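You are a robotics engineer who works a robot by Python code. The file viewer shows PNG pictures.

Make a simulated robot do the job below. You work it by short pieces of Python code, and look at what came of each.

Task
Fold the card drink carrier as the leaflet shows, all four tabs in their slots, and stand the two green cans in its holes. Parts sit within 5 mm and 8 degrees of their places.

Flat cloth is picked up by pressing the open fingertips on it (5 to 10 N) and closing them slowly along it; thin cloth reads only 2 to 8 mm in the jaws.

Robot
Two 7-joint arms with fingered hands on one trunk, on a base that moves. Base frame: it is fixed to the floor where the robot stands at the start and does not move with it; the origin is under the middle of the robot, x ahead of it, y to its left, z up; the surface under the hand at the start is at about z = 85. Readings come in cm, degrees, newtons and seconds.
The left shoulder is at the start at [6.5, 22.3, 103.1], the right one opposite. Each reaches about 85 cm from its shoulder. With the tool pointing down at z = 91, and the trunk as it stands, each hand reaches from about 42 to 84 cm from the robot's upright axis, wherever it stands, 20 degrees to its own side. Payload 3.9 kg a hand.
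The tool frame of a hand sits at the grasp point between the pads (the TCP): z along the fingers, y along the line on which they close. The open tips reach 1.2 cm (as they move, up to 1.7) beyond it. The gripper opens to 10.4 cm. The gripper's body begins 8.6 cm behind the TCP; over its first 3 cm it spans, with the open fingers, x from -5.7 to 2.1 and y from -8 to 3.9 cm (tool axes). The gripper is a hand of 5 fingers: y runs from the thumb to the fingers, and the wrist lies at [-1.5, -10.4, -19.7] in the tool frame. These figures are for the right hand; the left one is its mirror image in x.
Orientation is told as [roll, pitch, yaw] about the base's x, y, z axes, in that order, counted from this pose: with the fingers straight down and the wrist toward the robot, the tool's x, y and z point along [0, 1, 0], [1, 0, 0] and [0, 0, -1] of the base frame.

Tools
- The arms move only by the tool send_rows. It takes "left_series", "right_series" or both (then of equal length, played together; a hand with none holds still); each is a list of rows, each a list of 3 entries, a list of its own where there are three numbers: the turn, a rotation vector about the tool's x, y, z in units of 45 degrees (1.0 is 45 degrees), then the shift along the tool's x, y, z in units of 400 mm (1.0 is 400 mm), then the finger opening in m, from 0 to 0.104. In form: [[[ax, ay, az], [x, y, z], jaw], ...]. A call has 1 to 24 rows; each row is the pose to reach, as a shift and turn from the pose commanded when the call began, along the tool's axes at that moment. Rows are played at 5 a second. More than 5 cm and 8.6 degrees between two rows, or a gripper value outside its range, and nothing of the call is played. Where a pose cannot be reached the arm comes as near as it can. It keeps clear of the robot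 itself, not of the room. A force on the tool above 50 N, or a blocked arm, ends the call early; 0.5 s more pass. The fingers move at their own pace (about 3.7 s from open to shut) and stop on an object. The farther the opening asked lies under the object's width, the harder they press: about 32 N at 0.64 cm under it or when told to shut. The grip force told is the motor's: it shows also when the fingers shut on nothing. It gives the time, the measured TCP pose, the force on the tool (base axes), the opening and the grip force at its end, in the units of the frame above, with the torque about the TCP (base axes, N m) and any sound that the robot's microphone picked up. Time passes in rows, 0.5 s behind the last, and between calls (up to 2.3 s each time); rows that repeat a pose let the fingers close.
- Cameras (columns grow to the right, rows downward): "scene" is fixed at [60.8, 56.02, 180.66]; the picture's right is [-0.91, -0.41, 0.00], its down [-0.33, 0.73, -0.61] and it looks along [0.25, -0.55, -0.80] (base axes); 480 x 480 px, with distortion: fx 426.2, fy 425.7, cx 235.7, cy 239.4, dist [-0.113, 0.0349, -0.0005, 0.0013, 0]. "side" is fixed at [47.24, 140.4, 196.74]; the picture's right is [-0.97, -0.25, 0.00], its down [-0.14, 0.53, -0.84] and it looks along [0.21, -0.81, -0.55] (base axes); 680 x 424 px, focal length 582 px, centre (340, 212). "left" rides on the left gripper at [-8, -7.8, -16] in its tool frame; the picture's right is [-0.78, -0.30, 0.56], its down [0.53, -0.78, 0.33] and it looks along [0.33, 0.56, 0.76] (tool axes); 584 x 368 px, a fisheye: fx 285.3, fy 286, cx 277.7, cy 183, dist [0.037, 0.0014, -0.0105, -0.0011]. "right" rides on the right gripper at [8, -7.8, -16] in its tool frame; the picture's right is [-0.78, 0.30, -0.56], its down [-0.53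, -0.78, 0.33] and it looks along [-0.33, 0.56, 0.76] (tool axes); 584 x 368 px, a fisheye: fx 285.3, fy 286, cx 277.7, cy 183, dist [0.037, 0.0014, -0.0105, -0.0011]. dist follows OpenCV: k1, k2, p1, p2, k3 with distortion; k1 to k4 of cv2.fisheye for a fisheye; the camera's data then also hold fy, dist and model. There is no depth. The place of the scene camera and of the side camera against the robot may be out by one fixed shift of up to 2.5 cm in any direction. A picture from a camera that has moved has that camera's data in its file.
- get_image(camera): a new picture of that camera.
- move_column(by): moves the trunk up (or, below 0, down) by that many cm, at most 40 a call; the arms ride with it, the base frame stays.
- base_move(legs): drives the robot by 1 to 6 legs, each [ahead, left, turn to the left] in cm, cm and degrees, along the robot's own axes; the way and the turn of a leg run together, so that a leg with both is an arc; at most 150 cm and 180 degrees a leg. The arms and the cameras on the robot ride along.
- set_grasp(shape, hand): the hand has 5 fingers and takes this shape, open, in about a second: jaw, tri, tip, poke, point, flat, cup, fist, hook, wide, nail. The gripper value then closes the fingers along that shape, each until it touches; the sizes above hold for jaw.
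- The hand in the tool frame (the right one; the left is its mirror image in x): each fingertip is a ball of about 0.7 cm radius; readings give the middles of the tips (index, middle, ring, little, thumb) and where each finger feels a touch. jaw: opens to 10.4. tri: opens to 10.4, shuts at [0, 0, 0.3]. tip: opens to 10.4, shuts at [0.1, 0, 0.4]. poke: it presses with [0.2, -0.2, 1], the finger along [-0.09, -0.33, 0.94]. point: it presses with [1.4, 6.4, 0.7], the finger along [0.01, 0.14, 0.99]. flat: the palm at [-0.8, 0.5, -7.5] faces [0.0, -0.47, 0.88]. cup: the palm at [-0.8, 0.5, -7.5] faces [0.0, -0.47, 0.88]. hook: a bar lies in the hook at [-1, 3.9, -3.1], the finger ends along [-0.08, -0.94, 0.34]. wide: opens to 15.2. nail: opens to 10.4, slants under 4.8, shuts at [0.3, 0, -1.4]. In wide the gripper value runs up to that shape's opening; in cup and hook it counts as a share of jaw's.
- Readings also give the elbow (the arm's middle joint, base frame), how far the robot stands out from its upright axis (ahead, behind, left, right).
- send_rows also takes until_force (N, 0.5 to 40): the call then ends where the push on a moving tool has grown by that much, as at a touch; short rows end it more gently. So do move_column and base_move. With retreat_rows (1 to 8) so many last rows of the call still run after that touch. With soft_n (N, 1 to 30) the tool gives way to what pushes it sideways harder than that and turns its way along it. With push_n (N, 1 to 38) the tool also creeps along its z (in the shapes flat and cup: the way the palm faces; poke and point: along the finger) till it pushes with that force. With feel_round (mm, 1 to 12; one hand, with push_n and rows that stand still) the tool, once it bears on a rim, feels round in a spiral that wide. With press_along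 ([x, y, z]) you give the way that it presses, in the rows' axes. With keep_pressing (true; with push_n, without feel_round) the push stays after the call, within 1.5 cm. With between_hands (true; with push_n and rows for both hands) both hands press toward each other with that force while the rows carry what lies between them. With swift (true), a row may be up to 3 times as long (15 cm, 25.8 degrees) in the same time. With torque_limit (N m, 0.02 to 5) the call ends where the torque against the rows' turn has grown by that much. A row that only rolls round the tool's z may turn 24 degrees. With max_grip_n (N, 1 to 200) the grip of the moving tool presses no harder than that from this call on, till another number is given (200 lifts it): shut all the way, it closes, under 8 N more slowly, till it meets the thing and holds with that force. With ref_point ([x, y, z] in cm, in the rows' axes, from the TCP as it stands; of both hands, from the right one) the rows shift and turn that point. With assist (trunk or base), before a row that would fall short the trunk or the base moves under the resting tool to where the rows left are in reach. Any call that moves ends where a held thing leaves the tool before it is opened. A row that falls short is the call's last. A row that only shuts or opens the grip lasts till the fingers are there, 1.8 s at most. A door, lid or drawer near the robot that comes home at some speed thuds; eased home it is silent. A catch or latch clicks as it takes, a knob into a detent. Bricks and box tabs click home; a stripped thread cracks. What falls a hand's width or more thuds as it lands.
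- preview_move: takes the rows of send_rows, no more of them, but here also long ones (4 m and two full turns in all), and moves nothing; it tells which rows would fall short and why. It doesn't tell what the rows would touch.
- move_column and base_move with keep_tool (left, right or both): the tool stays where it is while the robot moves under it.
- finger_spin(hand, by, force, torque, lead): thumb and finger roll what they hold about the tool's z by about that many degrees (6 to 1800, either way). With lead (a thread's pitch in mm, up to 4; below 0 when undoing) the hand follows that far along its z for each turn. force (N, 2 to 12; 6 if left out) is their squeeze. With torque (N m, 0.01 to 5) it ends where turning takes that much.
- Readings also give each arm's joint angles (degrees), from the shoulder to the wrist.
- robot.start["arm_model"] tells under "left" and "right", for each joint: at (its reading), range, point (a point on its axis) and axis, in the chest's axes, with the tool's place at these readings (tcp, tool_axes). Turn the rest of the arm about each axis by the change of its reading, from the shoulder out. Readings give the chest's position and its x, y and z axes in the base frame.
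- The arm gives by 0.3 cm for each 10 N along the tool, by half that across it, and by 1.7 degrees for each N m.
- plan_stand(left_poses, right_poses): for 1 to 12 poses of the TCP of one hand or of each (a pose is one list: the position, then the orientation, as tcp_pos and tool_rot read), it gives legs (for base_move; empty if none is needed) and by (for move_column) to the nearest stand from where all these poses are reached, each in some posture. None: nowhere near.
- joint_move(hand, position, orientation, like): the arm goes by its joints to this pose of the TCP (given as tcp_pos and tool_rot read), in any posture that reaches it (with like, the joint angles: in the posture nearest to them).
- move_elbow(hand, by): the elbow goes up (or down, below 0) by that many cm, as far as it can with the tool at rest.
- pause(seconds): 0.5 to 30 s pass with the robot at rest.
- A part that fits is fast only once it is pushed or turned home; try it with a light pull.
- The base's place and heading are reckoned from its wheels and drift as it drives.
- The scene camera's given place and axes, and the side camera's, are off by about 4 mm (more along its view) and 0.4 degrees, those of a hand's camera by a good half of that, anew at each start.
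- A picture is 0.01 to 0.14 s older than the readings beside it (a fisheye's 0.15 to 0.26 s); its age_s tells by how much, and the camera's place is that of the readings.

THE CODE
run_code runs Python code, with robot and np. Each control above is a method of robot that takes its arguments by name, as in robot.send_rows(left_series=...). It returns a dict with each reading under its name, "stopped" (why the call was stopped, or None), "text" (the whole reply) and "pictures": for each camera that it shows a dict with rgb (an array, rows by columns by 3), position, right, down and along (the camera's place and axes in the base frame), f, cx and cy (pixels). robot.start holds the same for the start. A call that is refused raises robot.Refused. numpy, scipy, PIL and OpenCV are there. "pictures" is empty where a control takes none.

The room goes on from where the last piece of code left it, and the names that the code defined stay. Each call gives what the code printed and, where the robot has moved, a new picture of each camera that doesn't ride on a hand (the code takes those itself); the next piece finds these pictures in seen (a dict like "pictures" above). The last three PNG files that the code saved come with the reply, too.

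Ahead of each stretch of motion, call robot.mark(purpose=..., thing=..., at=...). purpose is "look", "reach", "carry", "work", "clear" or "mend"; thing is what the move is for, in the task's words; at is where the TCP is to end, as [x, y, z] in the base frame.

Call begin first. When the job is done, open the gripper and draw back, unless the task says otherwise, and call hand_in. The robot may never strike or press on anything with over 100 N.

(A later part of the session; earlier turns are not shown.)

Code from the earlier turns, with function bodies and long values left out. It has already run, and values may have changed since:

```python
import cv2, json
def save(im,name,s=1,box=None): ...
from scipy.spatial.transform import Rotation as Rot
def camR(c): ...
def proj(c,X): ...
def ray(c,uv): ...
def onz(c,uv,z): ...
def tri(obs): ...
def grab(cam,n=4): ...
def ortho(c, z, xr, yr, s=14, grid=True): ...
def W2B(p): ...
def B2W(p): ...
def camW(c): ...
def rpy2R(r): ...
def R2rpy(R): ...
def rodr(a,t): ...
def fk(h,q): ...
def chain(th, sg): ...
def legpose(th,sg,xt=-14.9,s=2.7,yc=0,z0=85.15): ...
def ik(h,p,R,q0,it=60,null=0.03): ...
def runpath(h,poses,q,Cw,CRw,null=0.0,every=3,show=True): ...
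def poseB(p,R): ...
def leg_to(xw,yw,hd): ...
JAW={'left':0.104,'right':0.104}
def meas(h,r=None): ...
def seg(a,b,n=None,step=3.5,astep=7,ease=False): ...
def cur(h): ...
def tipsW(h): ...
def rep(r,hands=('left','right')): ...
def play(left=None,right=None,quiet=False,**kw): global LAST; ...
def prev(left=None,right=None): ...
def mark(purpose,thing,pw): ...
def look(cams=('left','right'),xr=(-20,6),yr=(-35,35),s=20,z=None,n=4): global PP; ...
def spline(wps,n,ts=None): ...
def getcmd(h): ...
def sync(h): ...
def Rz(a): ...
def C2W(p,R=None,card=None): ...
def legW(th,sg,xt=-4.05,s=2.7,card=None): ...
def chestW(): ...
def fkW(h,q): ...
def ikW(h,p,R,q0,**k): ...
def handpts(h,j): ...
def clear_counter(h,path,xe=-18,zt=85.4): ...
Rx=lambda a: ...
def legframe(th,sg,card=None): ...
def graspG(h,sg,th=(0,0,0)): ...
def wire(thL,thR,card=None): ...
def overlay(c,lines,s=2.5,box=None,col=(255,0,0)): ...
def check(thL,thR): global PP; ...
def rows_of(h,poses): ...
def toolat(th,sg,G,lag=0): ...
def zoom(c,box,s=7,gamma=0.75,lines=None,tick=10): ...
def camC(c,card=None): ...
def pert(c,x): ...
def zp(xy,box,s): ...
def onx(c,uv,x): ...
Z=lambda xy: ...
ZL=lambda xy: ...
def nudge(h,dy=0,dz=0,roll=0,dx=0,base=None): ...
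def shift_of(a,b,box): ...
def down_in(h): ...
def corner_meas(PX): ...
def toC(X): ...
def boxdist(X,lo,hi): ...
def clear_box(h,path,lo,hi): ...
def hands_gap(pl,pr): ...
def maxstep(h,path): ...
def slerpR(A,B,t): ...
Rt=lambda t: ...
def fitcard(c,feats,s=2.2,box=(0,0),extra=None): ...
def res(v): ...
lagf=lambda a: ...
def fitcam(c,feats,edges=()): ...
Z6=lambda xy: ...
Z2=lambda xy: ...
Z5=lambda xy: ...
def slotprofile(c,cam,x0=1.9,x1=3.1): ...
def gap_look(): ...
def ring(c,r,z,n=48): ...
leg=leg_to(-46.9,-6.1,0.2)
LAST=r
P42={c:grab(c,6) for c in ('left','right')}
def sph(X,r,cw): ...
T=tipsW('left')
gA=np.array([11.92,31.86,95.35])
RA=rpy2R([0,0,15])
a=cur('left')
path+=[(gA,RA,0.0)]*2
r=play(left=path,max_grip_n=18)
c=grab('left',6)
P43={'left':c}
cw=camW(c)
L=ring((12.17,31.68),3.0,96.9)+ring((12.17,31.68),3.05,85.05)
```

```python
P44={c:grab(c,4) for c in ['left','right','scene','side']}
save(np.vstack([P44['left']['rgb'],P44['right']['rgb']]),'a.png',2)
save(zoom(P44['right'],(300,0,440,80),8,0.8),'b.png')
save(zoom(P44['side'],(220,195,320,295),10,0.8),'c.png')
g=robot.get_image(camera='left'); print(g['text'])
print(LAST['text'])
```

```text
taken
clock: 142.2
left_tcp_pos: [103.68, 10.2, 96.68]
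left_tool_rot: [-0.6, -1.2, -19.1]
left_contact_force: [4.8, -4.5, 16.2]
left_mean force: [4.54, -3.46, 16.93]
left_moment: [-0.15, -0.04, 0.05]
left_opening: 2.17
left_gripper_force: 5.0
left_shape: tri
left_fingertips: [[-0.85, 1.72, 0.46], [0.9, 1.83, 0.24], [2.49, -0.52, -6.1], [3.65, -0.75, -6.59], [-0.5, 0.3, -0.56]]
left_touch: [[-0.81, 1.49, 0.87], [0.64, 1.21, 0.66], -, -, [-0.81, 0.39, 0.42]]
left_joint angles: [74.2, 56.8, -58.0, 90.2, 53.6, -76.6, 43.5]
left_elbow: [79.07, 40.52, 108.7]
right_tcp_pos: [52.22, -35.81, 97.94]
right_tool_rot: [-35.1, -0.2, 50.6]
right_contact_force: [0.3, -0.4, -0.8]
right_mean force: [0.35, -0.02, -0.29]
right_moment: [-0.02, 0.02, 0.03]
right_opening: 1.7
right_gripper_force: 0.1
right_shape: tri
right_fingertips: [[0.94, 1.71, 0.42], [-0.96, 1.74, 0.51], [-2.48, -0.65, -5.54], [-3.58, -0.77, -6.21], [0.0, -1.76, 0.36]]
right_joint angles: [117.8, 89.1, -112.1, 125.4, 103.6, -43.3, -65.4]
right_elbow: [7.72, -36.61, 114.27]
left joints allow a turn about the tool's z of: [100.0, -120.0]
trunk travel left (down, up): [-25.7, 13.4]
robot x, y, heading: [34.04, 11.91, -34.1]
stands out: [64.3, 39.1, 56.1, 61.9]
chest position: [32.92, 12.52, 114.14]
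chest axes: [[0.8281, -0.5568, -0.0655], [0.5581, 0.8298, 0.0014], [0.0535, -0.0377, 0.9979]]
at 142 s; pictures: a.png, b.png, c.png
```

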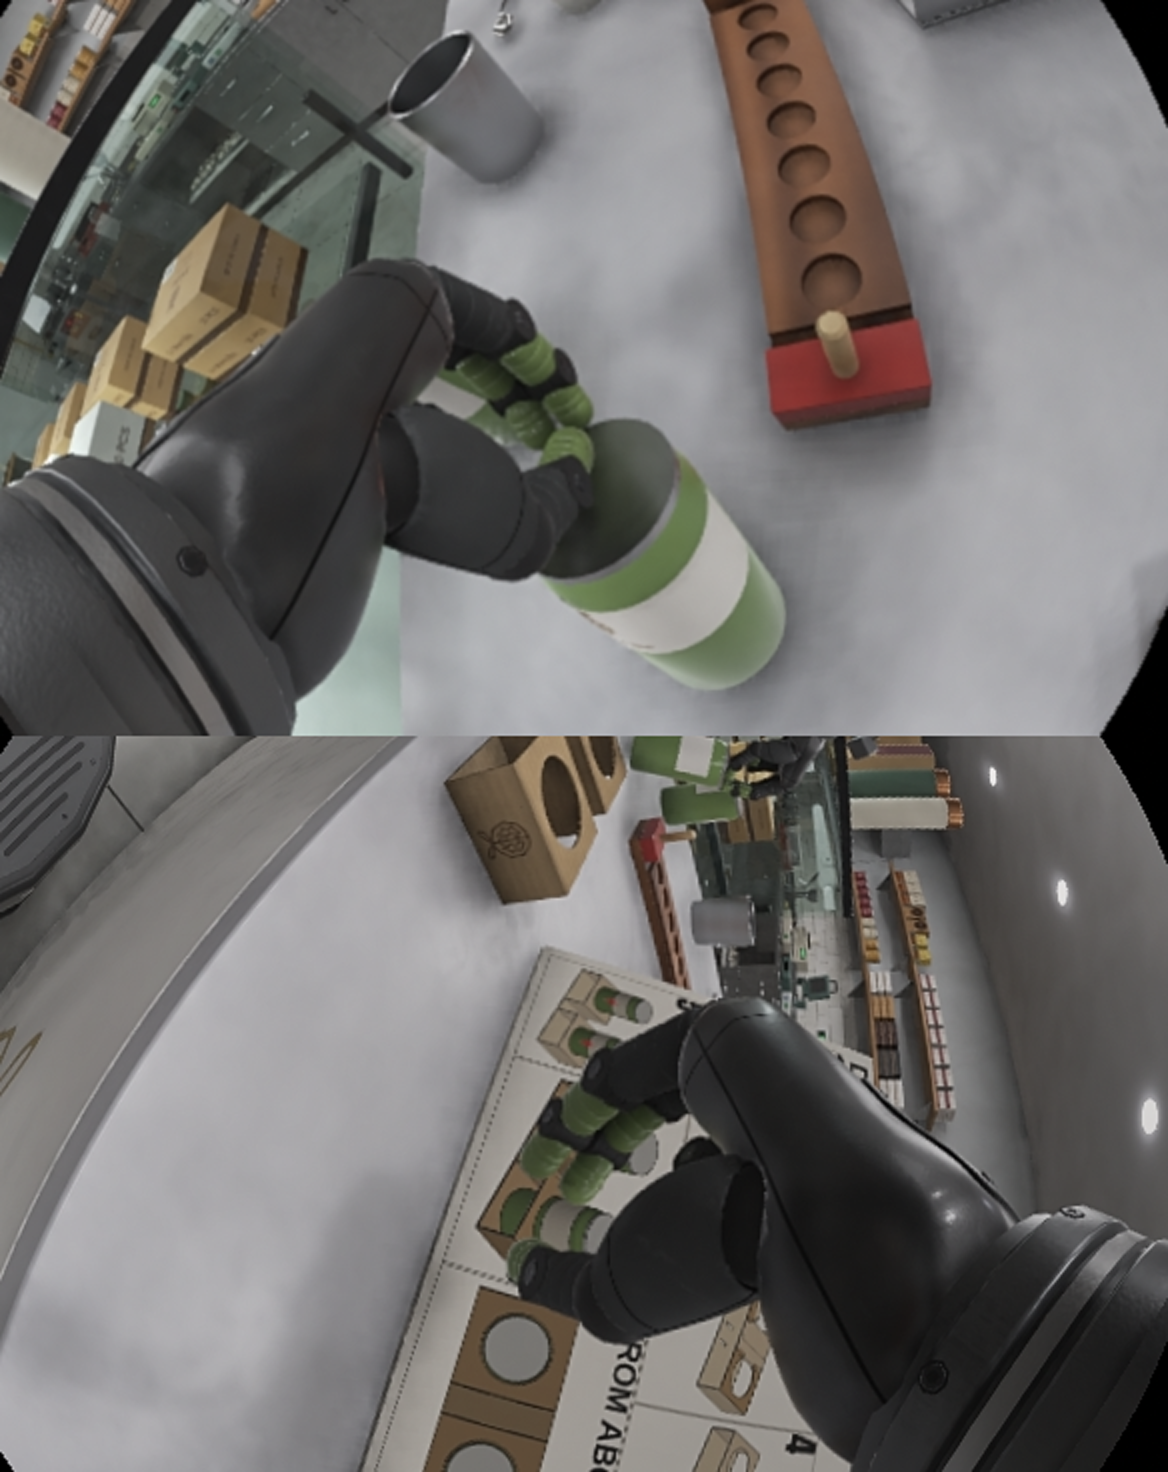

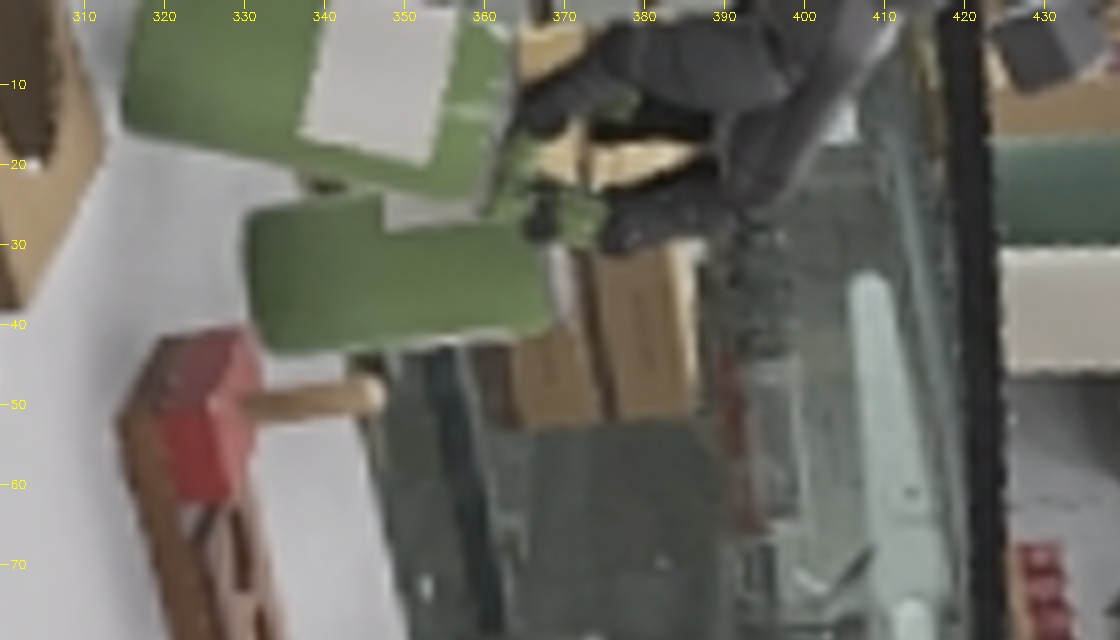

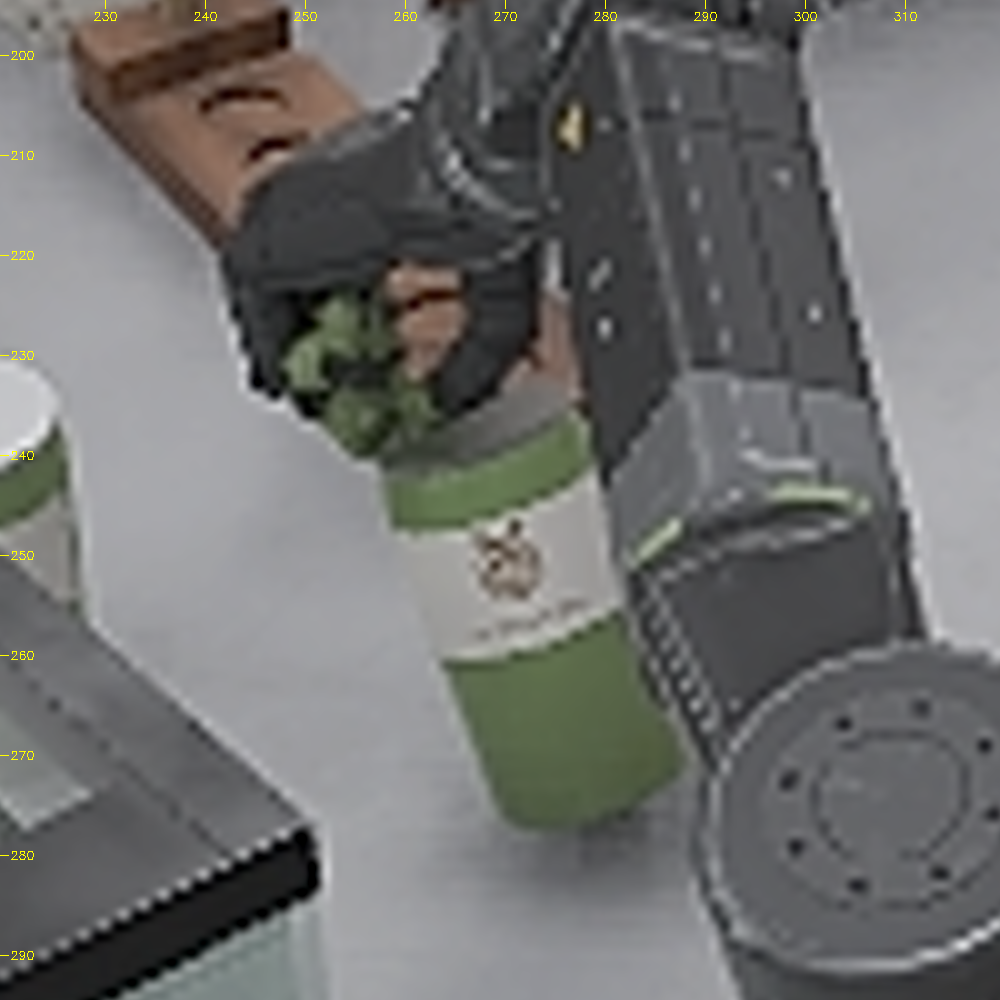

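```python
from scipy.optimize import least_squares
def canpts(x,H=11.85,r=3.05,n=180):
    B=np.array(x[:3]); Rm=Rot.from_rotvec([x[3],x[4],0]).as_matrix(); t=np.linspace(0,2*np.pi,n,endpoint=False)
    ci=np.c_[np.cos(t),np.sin(t),0*t]
    return (ci*r)@Rm.T+B,(ci*r+[0,0,H-0.25])@Rm.T+B,(ci*(r-0.07)+[0,0,H])@Rm.T+B
def polyd(P_,uv): 
    P_=P_.astype(np.float32).reshape(-1,1,2)*16
    return np.array([cv2.pointPolygonTest(P_,(float(u)*16,float(v)*16),True)/16 for u,v in uv])
def fitcan(cw,top,sil,x0,H=11.85,r=3.05,ground=None):
    def res(x):
        b,s,t=canpts(x,H,r); U=proj(cw,np.vstack([b,s,t])); hull=cv2.convexHull(U.astype(np.float32)).reshape(-1,2)
        e=list(polyd(proj(cw,t),top))+list(polyd(hull,sil))
        if ground is not None: e.append((b[:,2].min()-ground)*5)
        return np.array(e)
    sc=np.array([1,1,1,.1,.1])
    def jac(x): 
        return np.array([(res(x+0.02*sc*np.eye(5)[i])-res(x-0.02*sc*np.eye(5)[i]))/(0.04*sc[i]) for i in range(5)]).T
    s=least_squares(res,x0,jac=jac,x_scale=sc); return s.x,np.sqrt(np.mean(s.fun**2))
Z=lambda P_,box,s:[(box[0]+u/s-.5,box[1]+v/s-.5) for u,v in P_]
top=Z([(560,462),(640,447),(720,468),(770,520),(797,600),(780,700),(720,790),(640,865),(560,907),(480,922),(400,910)],(205,135),6)
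sil=Z([(890,655),(1010,820),(1105,960),(1127,1030),(1110,1110),(1070,1165)],(205,135),6)+Z([(740,684),(712,689),(685,682),(640,652),(580,610)],(0,0),2)
cw=camW(P43['left'])
x,e=fitcan(cw,top,sil,[8,30,86,0,0.33],ground=85.05); print(x[:3],np.degrees(x[3:]),e)
b,s,t=canpts(x); piv=b[b[:,2].argmin()]; print('pivot',piv,'top',t.mean(0),'top front',t[t[:,2].argmin()])
p,R=meas('left'); print(np.array([[-0.81, 1.49, 0.87], [0.64, 1.21, 0.66],[-0.81, 0.39, 0.42]])@R.T+p); print(tipsW('left'))
L=[(u[i],u[i+5]) for u in (b,t) for i in range(0,175,5)]
save(zoom(P43['left'],(205,135,410,360),5,0.8,L),'a.png'); XT=x
```

```text
[ 6.53 30.4  86.17] [-0.31 22.26] 0.7374902268263995
pivot [ 9.36 30.39 85.02] top [11.02 30.46 97.14] top front [13.78 30.45 96.01]
[[13.66 31.21 95.85]
 [13.01 32.53 96.04]
 [12.59 30.92 96.28]]
[[ 13.88  31.23  96.27]
 [ 13.53  32.95  96.47]
 [ 10.7   33.9  102.74]
 [ 10.16  34.96 103.21]
 [ 12.4   31.2   97.25]]
at 142 s; pictures: a.png
```

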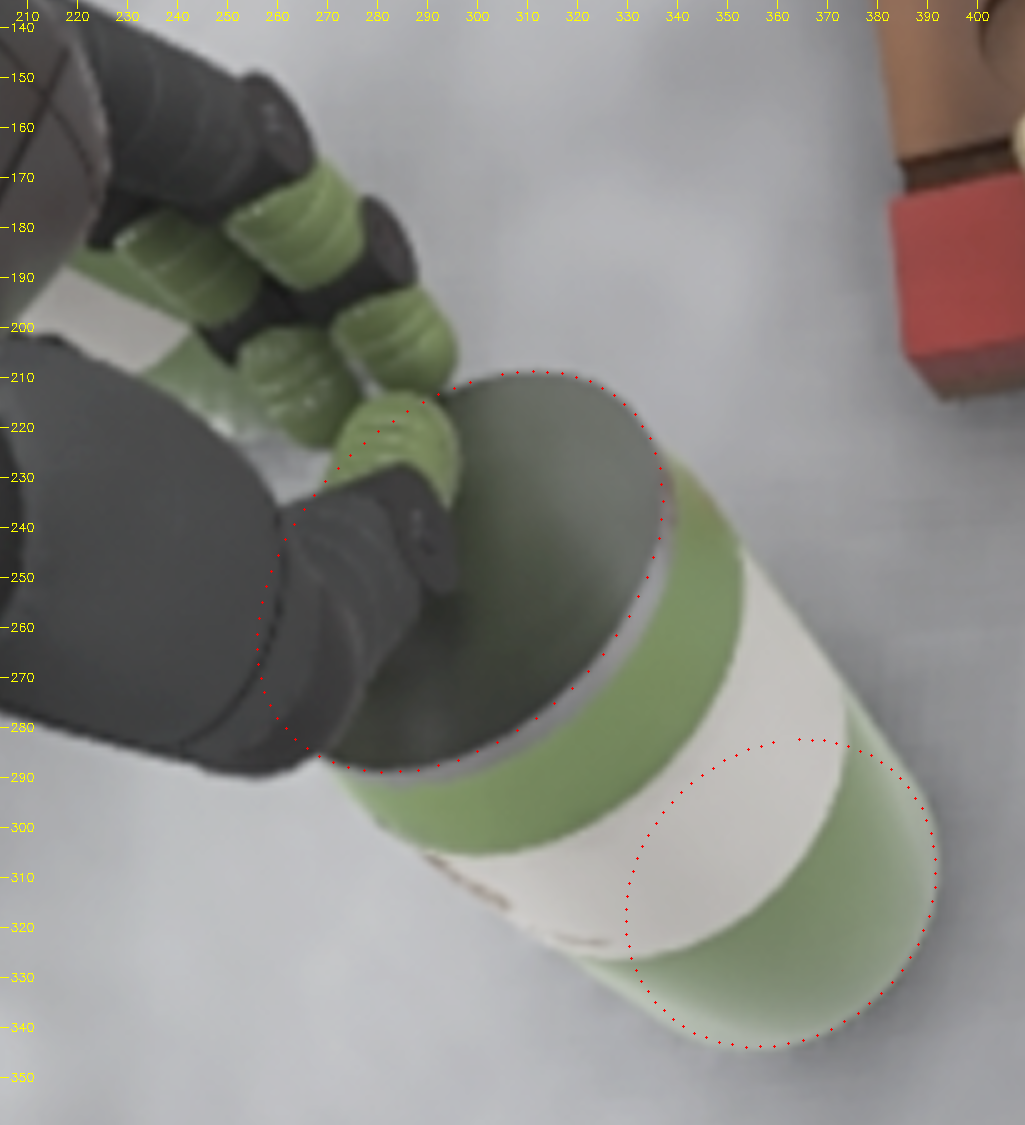

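```python
p0,R_,j=cur('left'); pm=meas('left')[0]
rel=np.array([13.4,31.3,96.05])-np.array([9.36,30.39,85.05])
path=[]
n=12
for i in range(1,n+1):
    t=i/n; s=0.5*t+0.5*(3*t*t-2*t**3)
    d=Rot.from_rotvec([0,-np.radians(21.5)*s,0]).as_matrix()@rel-rel
    un=1.05*min(1,i/4)
    path.append((p0+d+np.array([0,-0.2*min(1,i/4),un]),R_,0.0))
print(path[-1][0])
mark('mend','leaning green can, eased upright',path[-1][0])
r=play(left=path)
print(r['left_fingertips'])
P45={c:grab(c,4) for c in ['left','side']}
save(zoom(P45['left'],(205,135,410,360),5,0.8),'a.png')
save(zoom(P45['side'],(230,200,330,300),8,0.8),'b.png')
```

```text
[ 7.61 31.66 97.12]
t 144.0 stopped: stopped in row 5 (left hand): the held thing left the tool; the commanded pose is now the measured one
left pW [10.44 31.66 97.57] rpyW [-0.2 -0.5 15. ] dcmd [0.01 0.01 0.05] drot [ 0.1  0.  -0.1] F [ 0.11 -0.17 -0.5 ] M [ 0.02  0.   -0.02] open 1.12 grip 14.0 q [74.4, 59.0, -57.2, 94.1, 54.7, -79.3, 44.4]
right pW [ -4.42 -35.23  97.93] rpyW [-35.   -0.1  84.8] dcmd [ 0.07 -0.05 -0.04] drot [0. 0. 0.] F [ 0.77  0.64 -0.9 ] M [ 0.01 -0.04 -0.01] open 1.7 grip 0.1 q [117.9, 89.1, -112.1, 125.5, 103.6, -43.4, -65.4]
  > left joints allow a turn about the tool's z of: [110.0, -130.0]
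  > stopped in row 5 (left hand): the held thing left the tool; the commanded pose is now the measured one
[[-0.79, 0.77, 0.23], [0.94, 0.7, 0.1], [2.51, -0.5, -6.27], [3.69, -0.71, -6.67], [-0.24, -0.04, -0.21]]
at 145 s; pictures: scene, side, a.png, b.png
```

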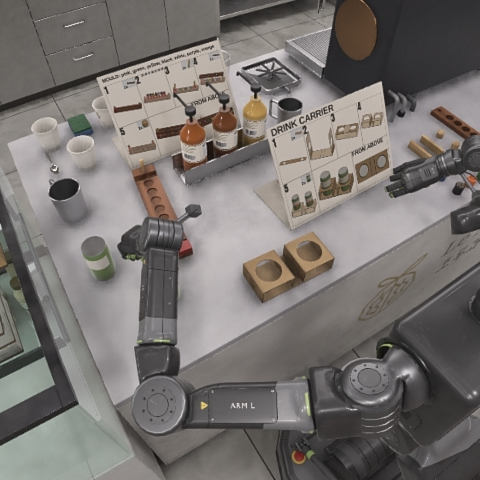

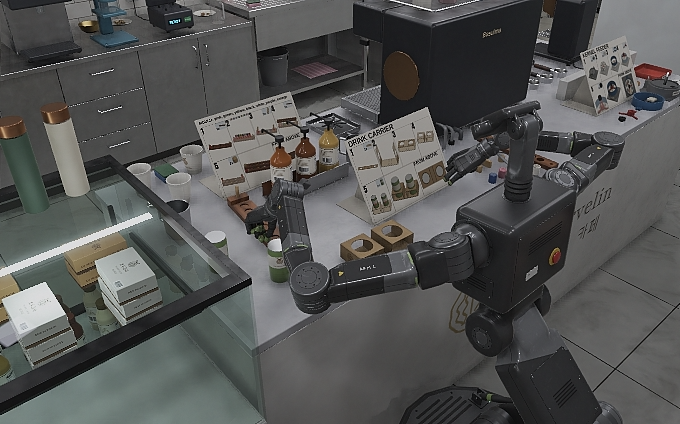

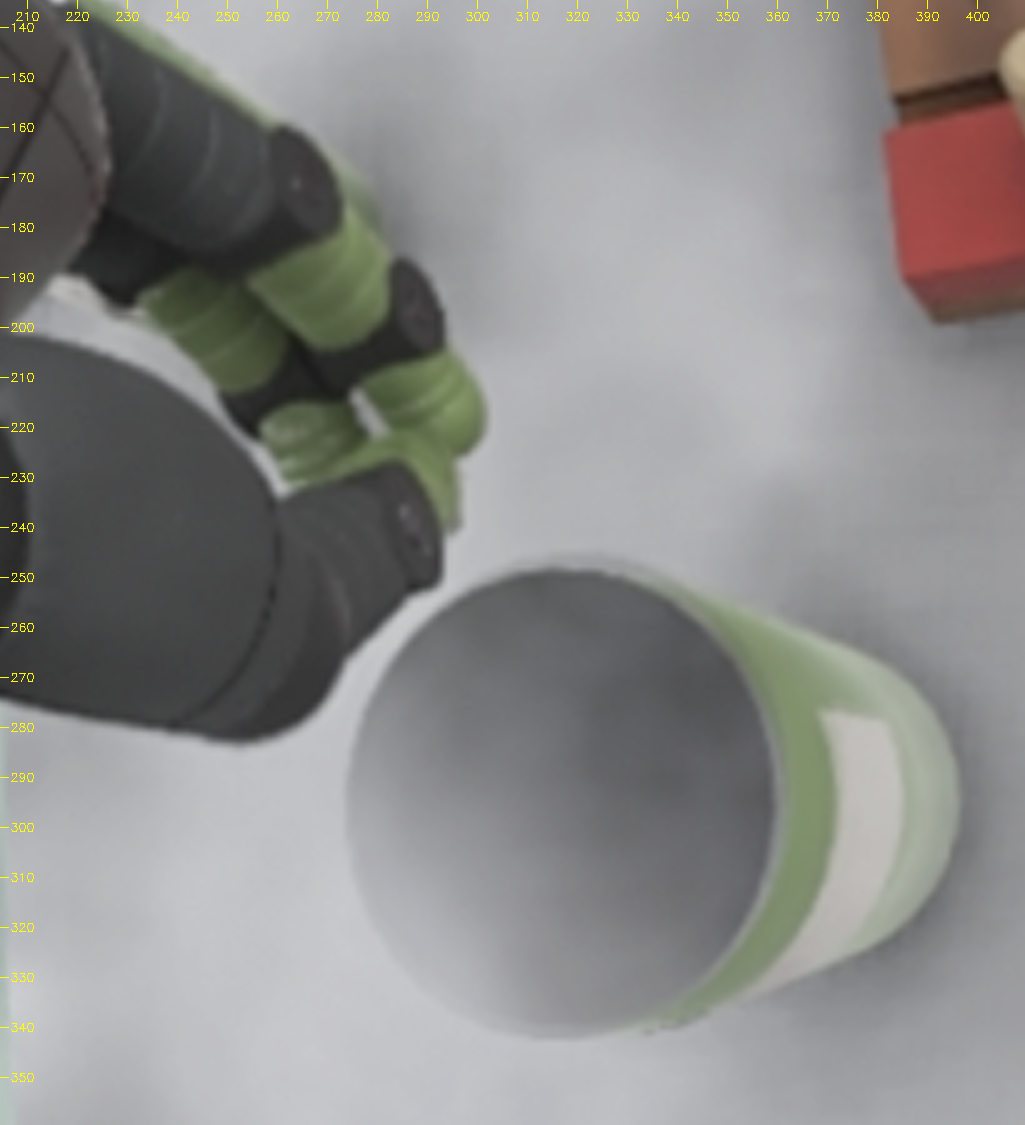

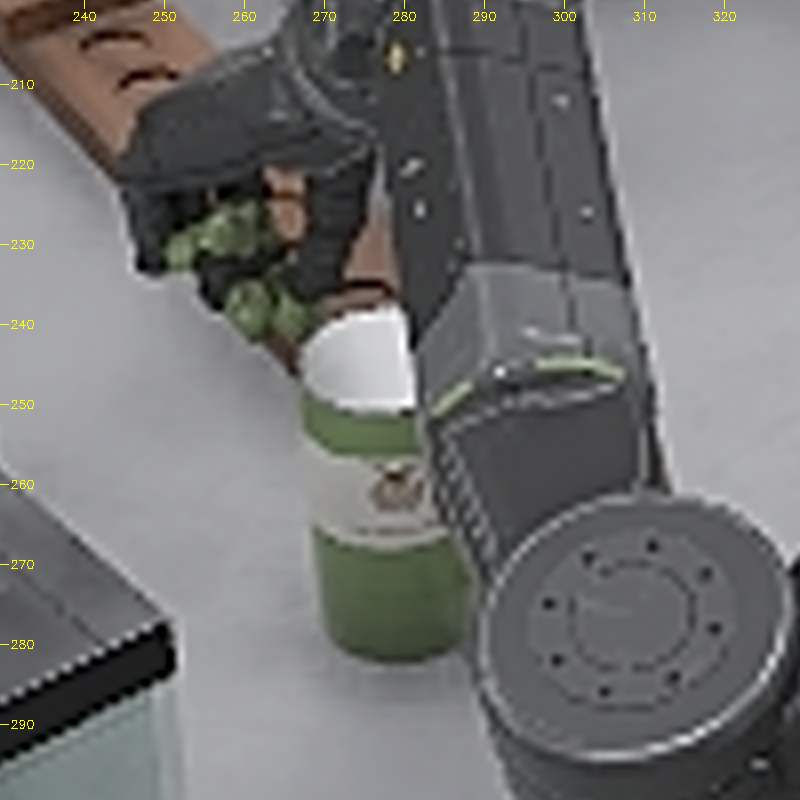

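```python
c=grab('left',6); P46={'left':c}; cw=camW(c); print(c.get('age_s'))
im=ortho(cw,96.9,(0,14),(23,37),60)
save(im,'a.png')
print(cur('left'))
```

```text
0.232
(array([10.43, 31.65, 97.52]), array([[-0.26,  0.97,  0.01],
       [ 0.97,  0.26, -0.  ],
       [-0.01,  0.01, -1.  ]]), 0.0)
at 145 s; pictures: a.png
```

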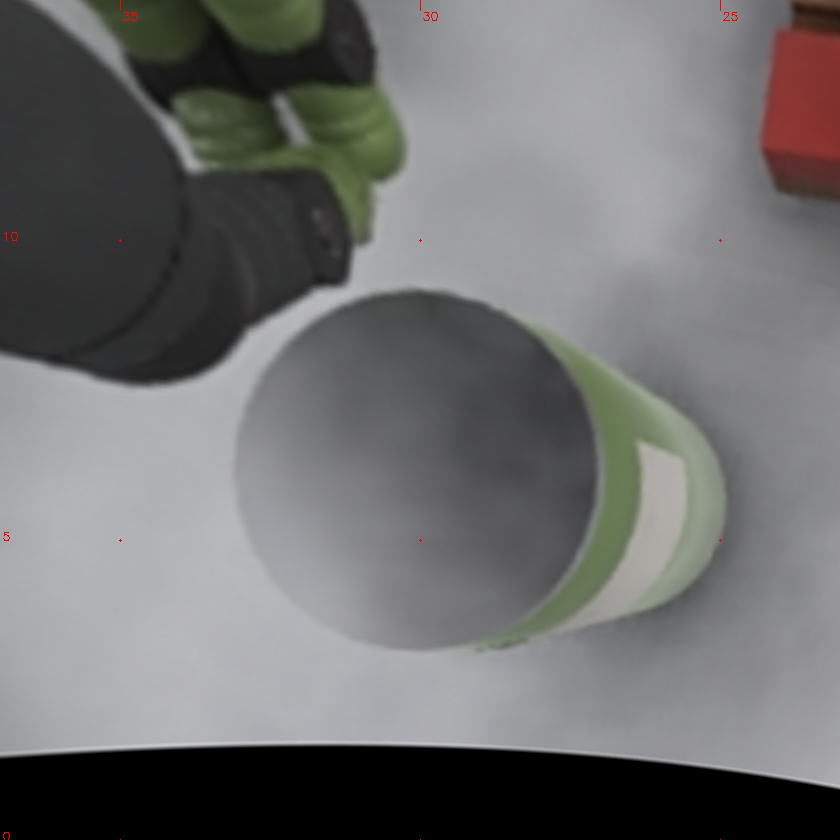

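```python
gA=np.array([6.08,29.83,93.6])
mark('mend','near green can, gripped anew',gA)
a=cur('left')
path=spline([a,(a[0]+[-0.5,-0.2,2.0],RA,0.02),(np.r_[gA[:2],100.6],RA,0.104)],4,ts=[0,0.45,1])
r=play(left=path,quiet=True); print(r['stopped'])
r=robot.set_grasp(shape='jaw',hand='left'); LAST=r; JAW['left']=0.104
print(r['left_opening'],r['left_fingertips'])
if r['left_opening']>9.3:
    r=play(left=seg(cur('left'),(gA,RA,0.094),6,ease=True),until_force=5)
    print(r['left_fingertips'])
P47={c:grab(c,4) for c in ['left','side','right']}
save(zoom(P47['left'],(195,125,400,350),5,0.8),'a.png')
save(zoom(P47['side'],(230,200,330,300),8,0.8),'b.png')
```

```text
None
9.71 [[-0.62, 5.93, 0.27], [1.08, 5.87, 0.38], [2.79, 5.29, 0.23], [4.41, 4.74, -1.4], [0.04, -5.82, 0.14]]
t 151.3 stopped: None
left pW [ 5.96 29.75 93.49] rpyW [ 0.1 -0.1 15.1] dcmd [-0.12 -0.08 -0.11] drot [ 0.1 -0.1  0.1] F [ 0.59 -0.33 -0.4 ] M [-0.01  0.01  0.  ] open 9.53 grip 0.0 q [66.9, 64.0, -57.0, 105.9, 51.8, -78.2, 52.6]
right pW [ -4.47 -35.26  97.93] rpyW [-35.   -0.1  84.8] dcmd [ 0.03 -0.08 -0.04] drot [0. 0. 0.] F [-0.47 -0.2  -0.1 ] M [ 0.02  0.02 -0.01] open 1.7 grip 0.0 q [117.8, 89.1, -112.1, 125.5, 103.5, -43.3, -65.4]
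  > left joints allow a turn about the tool's z of: [180.0, -150.0]
[[-0.63, 5.4, 0.44], [1.06, 5.5, 0.4], [2.68, 5.51, 0.01], [4.29, 5.39, -1.72], [-0.04, -5.59, 0.28]]
at 151 s; pictures: scene, side, a.png, b.png
```

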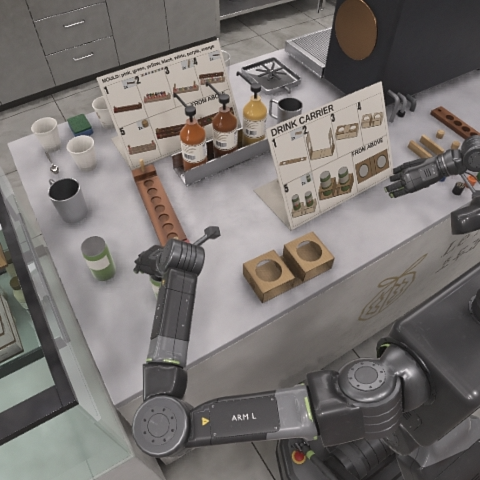

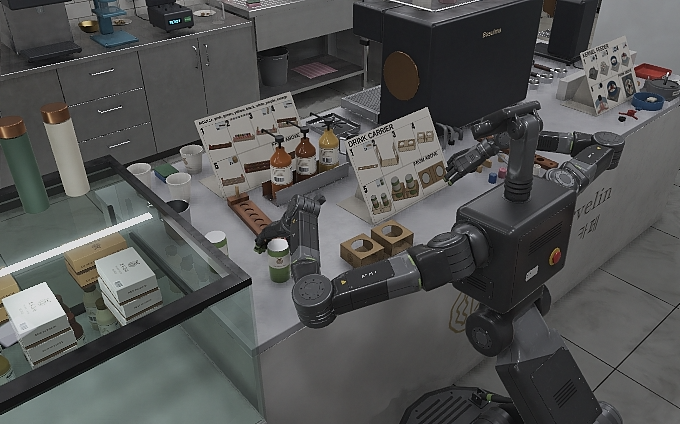

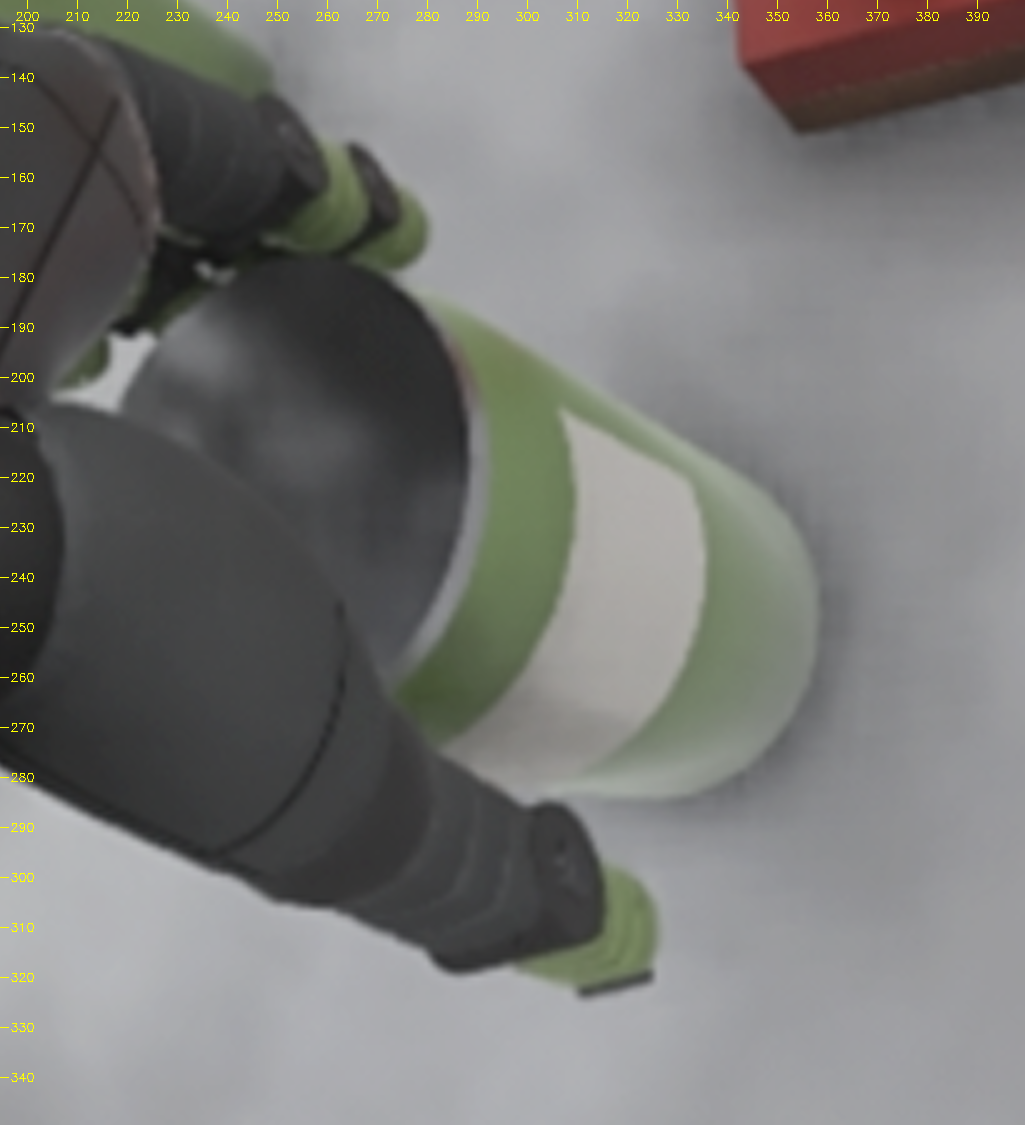

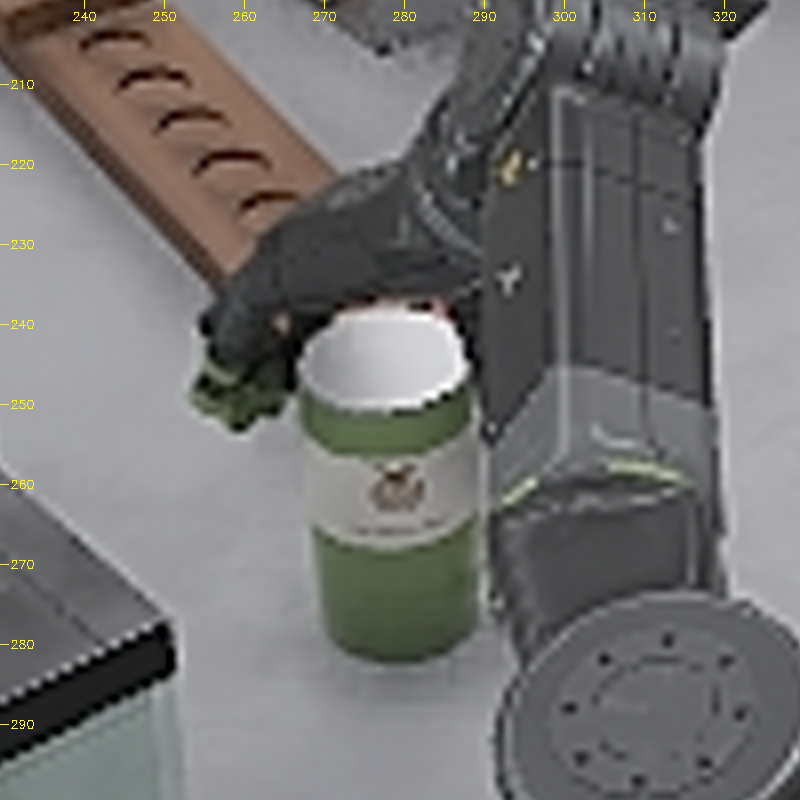

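```python
r=play(left=[(gA,RA,0.053)]*2,max_grip_n=8)
print(r['left_fingertips'])
P48={c:grab(c,4) for c in ['left','side']}
L=ring((6.18,30.07),3.0,96.9)+ring((6.18,30.07),3.05,85.05)
save(zoom(P48['left'],(195,125,400,350),5,0.8,L),'a.png')
save(zoom(P48['side'],(230,200,330,300),8,0.8),'b.png')
```

```text
t 153.0 stopped: None
left pW [ 5.98 29.73 93.47] rpyW [ 0.  -0.1 15. ] dcmd [-0.1  -0.1  -0.13] drot [ 0.  -0.1  0. ] F [0.72 0.37 0.2 ] M [-0.02  0.02  0.  ] open 5.63 grip 8.5 q [66.9, 64.0, -57.0, 105.9, 51.8, -78.2, 52.6]
right pW [ -4.45 -35.26  97.93] rpyW [-35.   -0.1  84.8] dcmd [ 0.05 -0.08 -0.04] drot [0. 0. 0.] F [0.88 0.84 0.3 ] M [-0.04  0.01  0.03] open 1.7 grip 0.0 q [117.8, 89.1, -112.1, 125.5, 103.5, -43.3, -65.4]
  > left_mean force: [0.12, -0.1, -0.11]
  > left_touch: [[-0.48, 3.06, 0.41], [0.95, 3.25, 0.35], [2.42, 2.6, -0.1], -, [0.2, -3.07, 0.29]]
  > right_mean force: [0.17, 0.08, -0.05]
  > left joints allow a turn about the tool's z of: [180.0, -150.0]
[[-0.6, 3.56, 0.43], [1.0, 3.71, 0.41], [2.72, 3.05, 0.04], [4.38, 3.31, -1.26], [-0.03, -3.55, 0.26]]
at 153 s; pictures: scene, side, a.png, b.png
```

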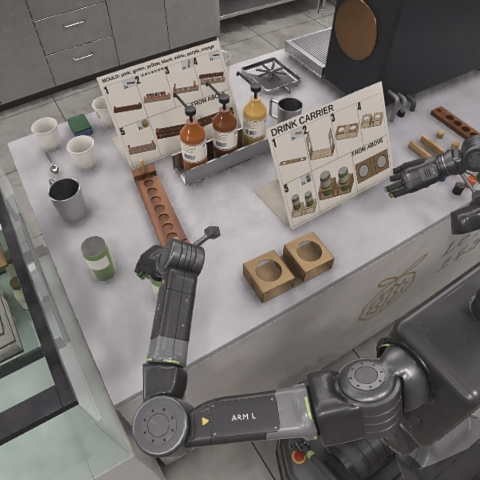

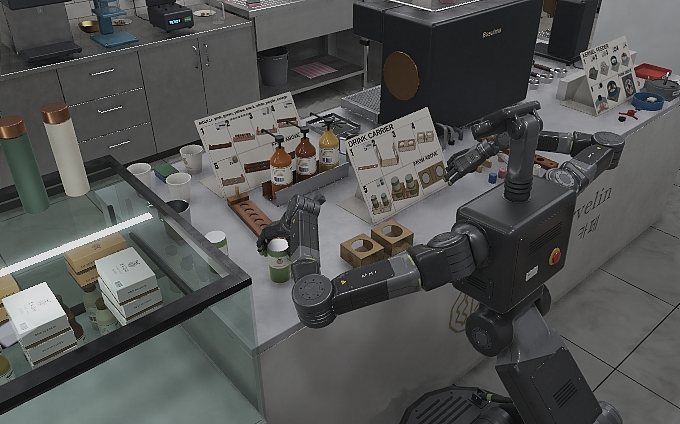

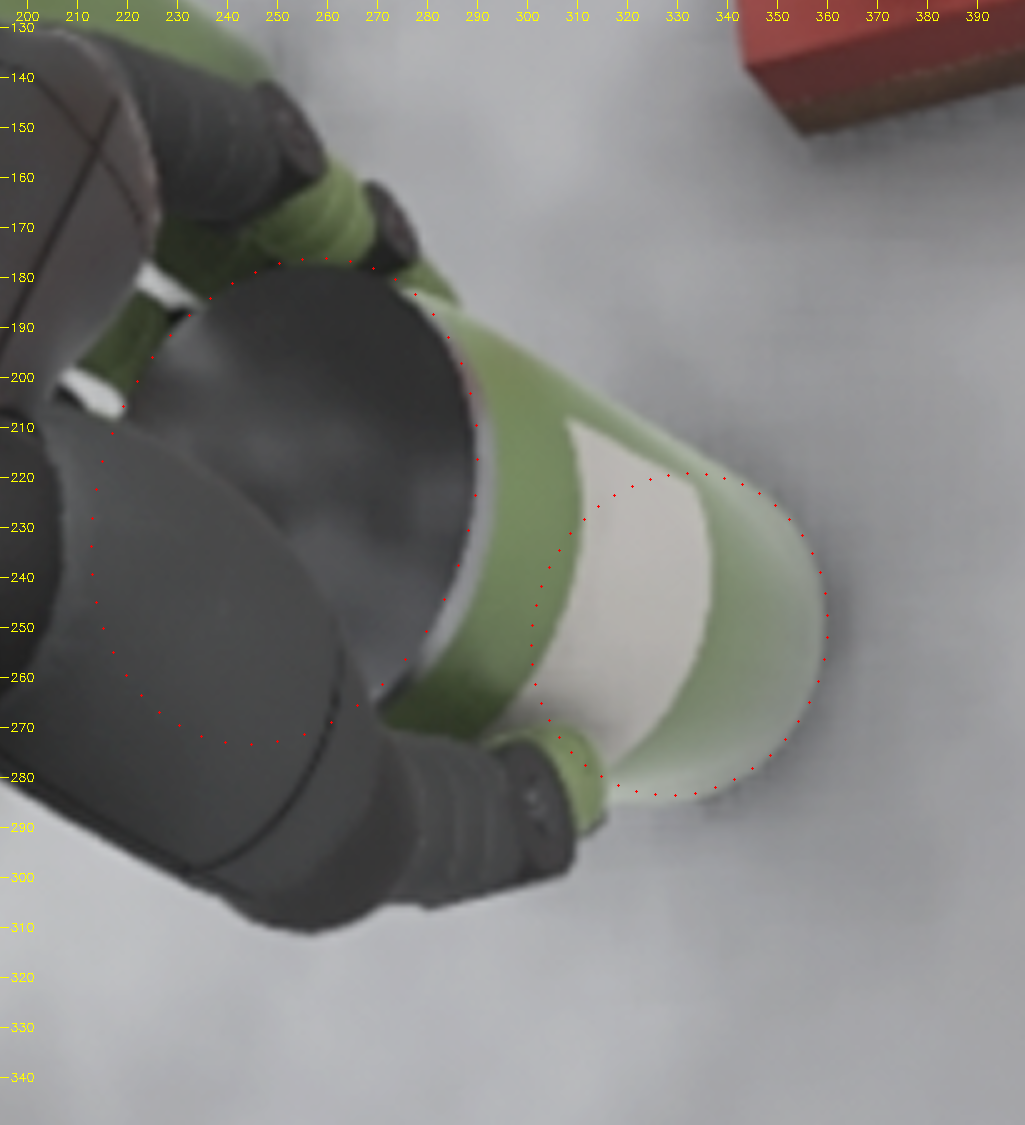

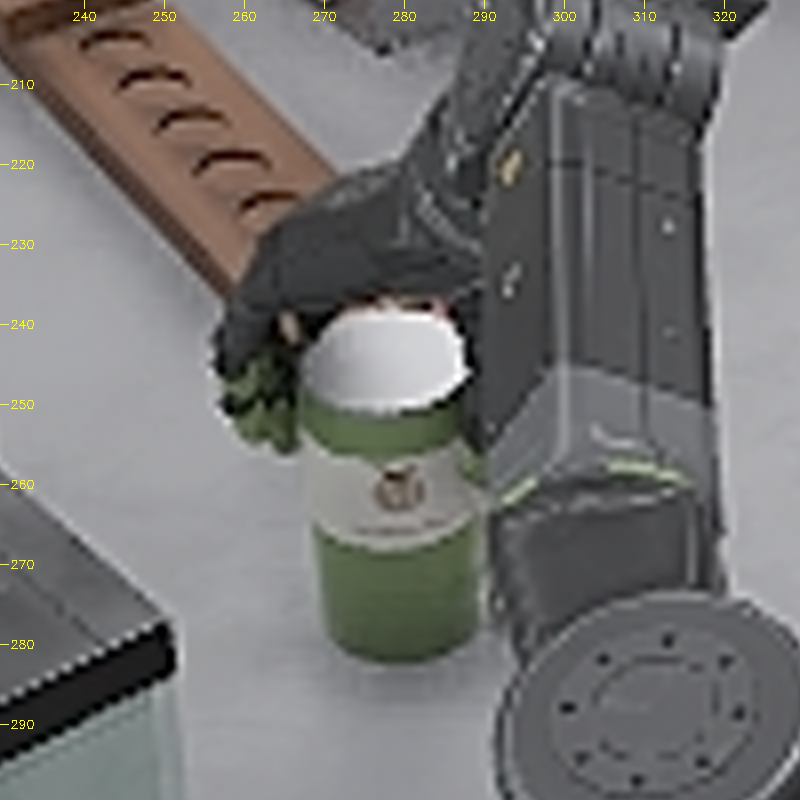

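```python
mark('carry','near green can, to the right hole',[-4.4,-6.9,93.8])
r=play(left=seg(cur('left'),(gA+[0,0,2.5],RA,0.053),3,ease=True))
print(r['left_fingertips'])
P49={c:grab(c,4) for c in ['left','side']}
L=ring((6.18,30.07),3.0,99.4)+ring((6.18,30.07),3.05,87.55)
save(np.hstack([zoom(P48['left'],(205,150,385,320),4,0.8),zoom(P49['left'],(205,150,385,320),4,0.8,L)]),'a.png')
save(zoom(P49['side'],(230,200,330,300),8,0.8),'b.png')
```

```text
t 154.0 stopped: None
left pW [ 6.05 29.92 96.02] rpyW [ 0.  -0.1 15.1] dcmd [-0.03  0.09 -0.08] drot [ 0.  -0.1  0.1] F [ 1.03  0.09 -3.8 ] M [-0.01 -0.02 -0.04] open 5.61 grip 7.9 q [71.1, 63.9, -57.6, 105.6, 54.3, -80.7, 51.6]
right pW [ -4.43 -35.23  97.89] rpyW [-35.    0.   84.8] dcmd [ 0.06 -0.05 -0.08] drot [-0.1  0.   0. ] F [-0.75  0.22  0.3 ] M [ 0.    0.   -0.04] open 1.7 grip 0.0 q [117.8, 89.1, -112.1, 125.4, 103.5, -43.3, -65.4]
  > left_touch: [[-0.53, 3.09, 0.42], [1.14, 3.15, 0.42], [2.4, 2.6, 0.0], -, [0.16, -3.0, 0.3]]
  > left joints allow a turn about the tool's z of: [140.0, -150.0]
[[-0.6, 3.56, 0.43], [1.0, 3.71, 0.41], [2.72, 3.05, 0.04], [4.29, 3.21, -1.2], [-0.03, -3.55, 0.26]]
at 154 s; pictures: scene, side, a.png, b.png
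```

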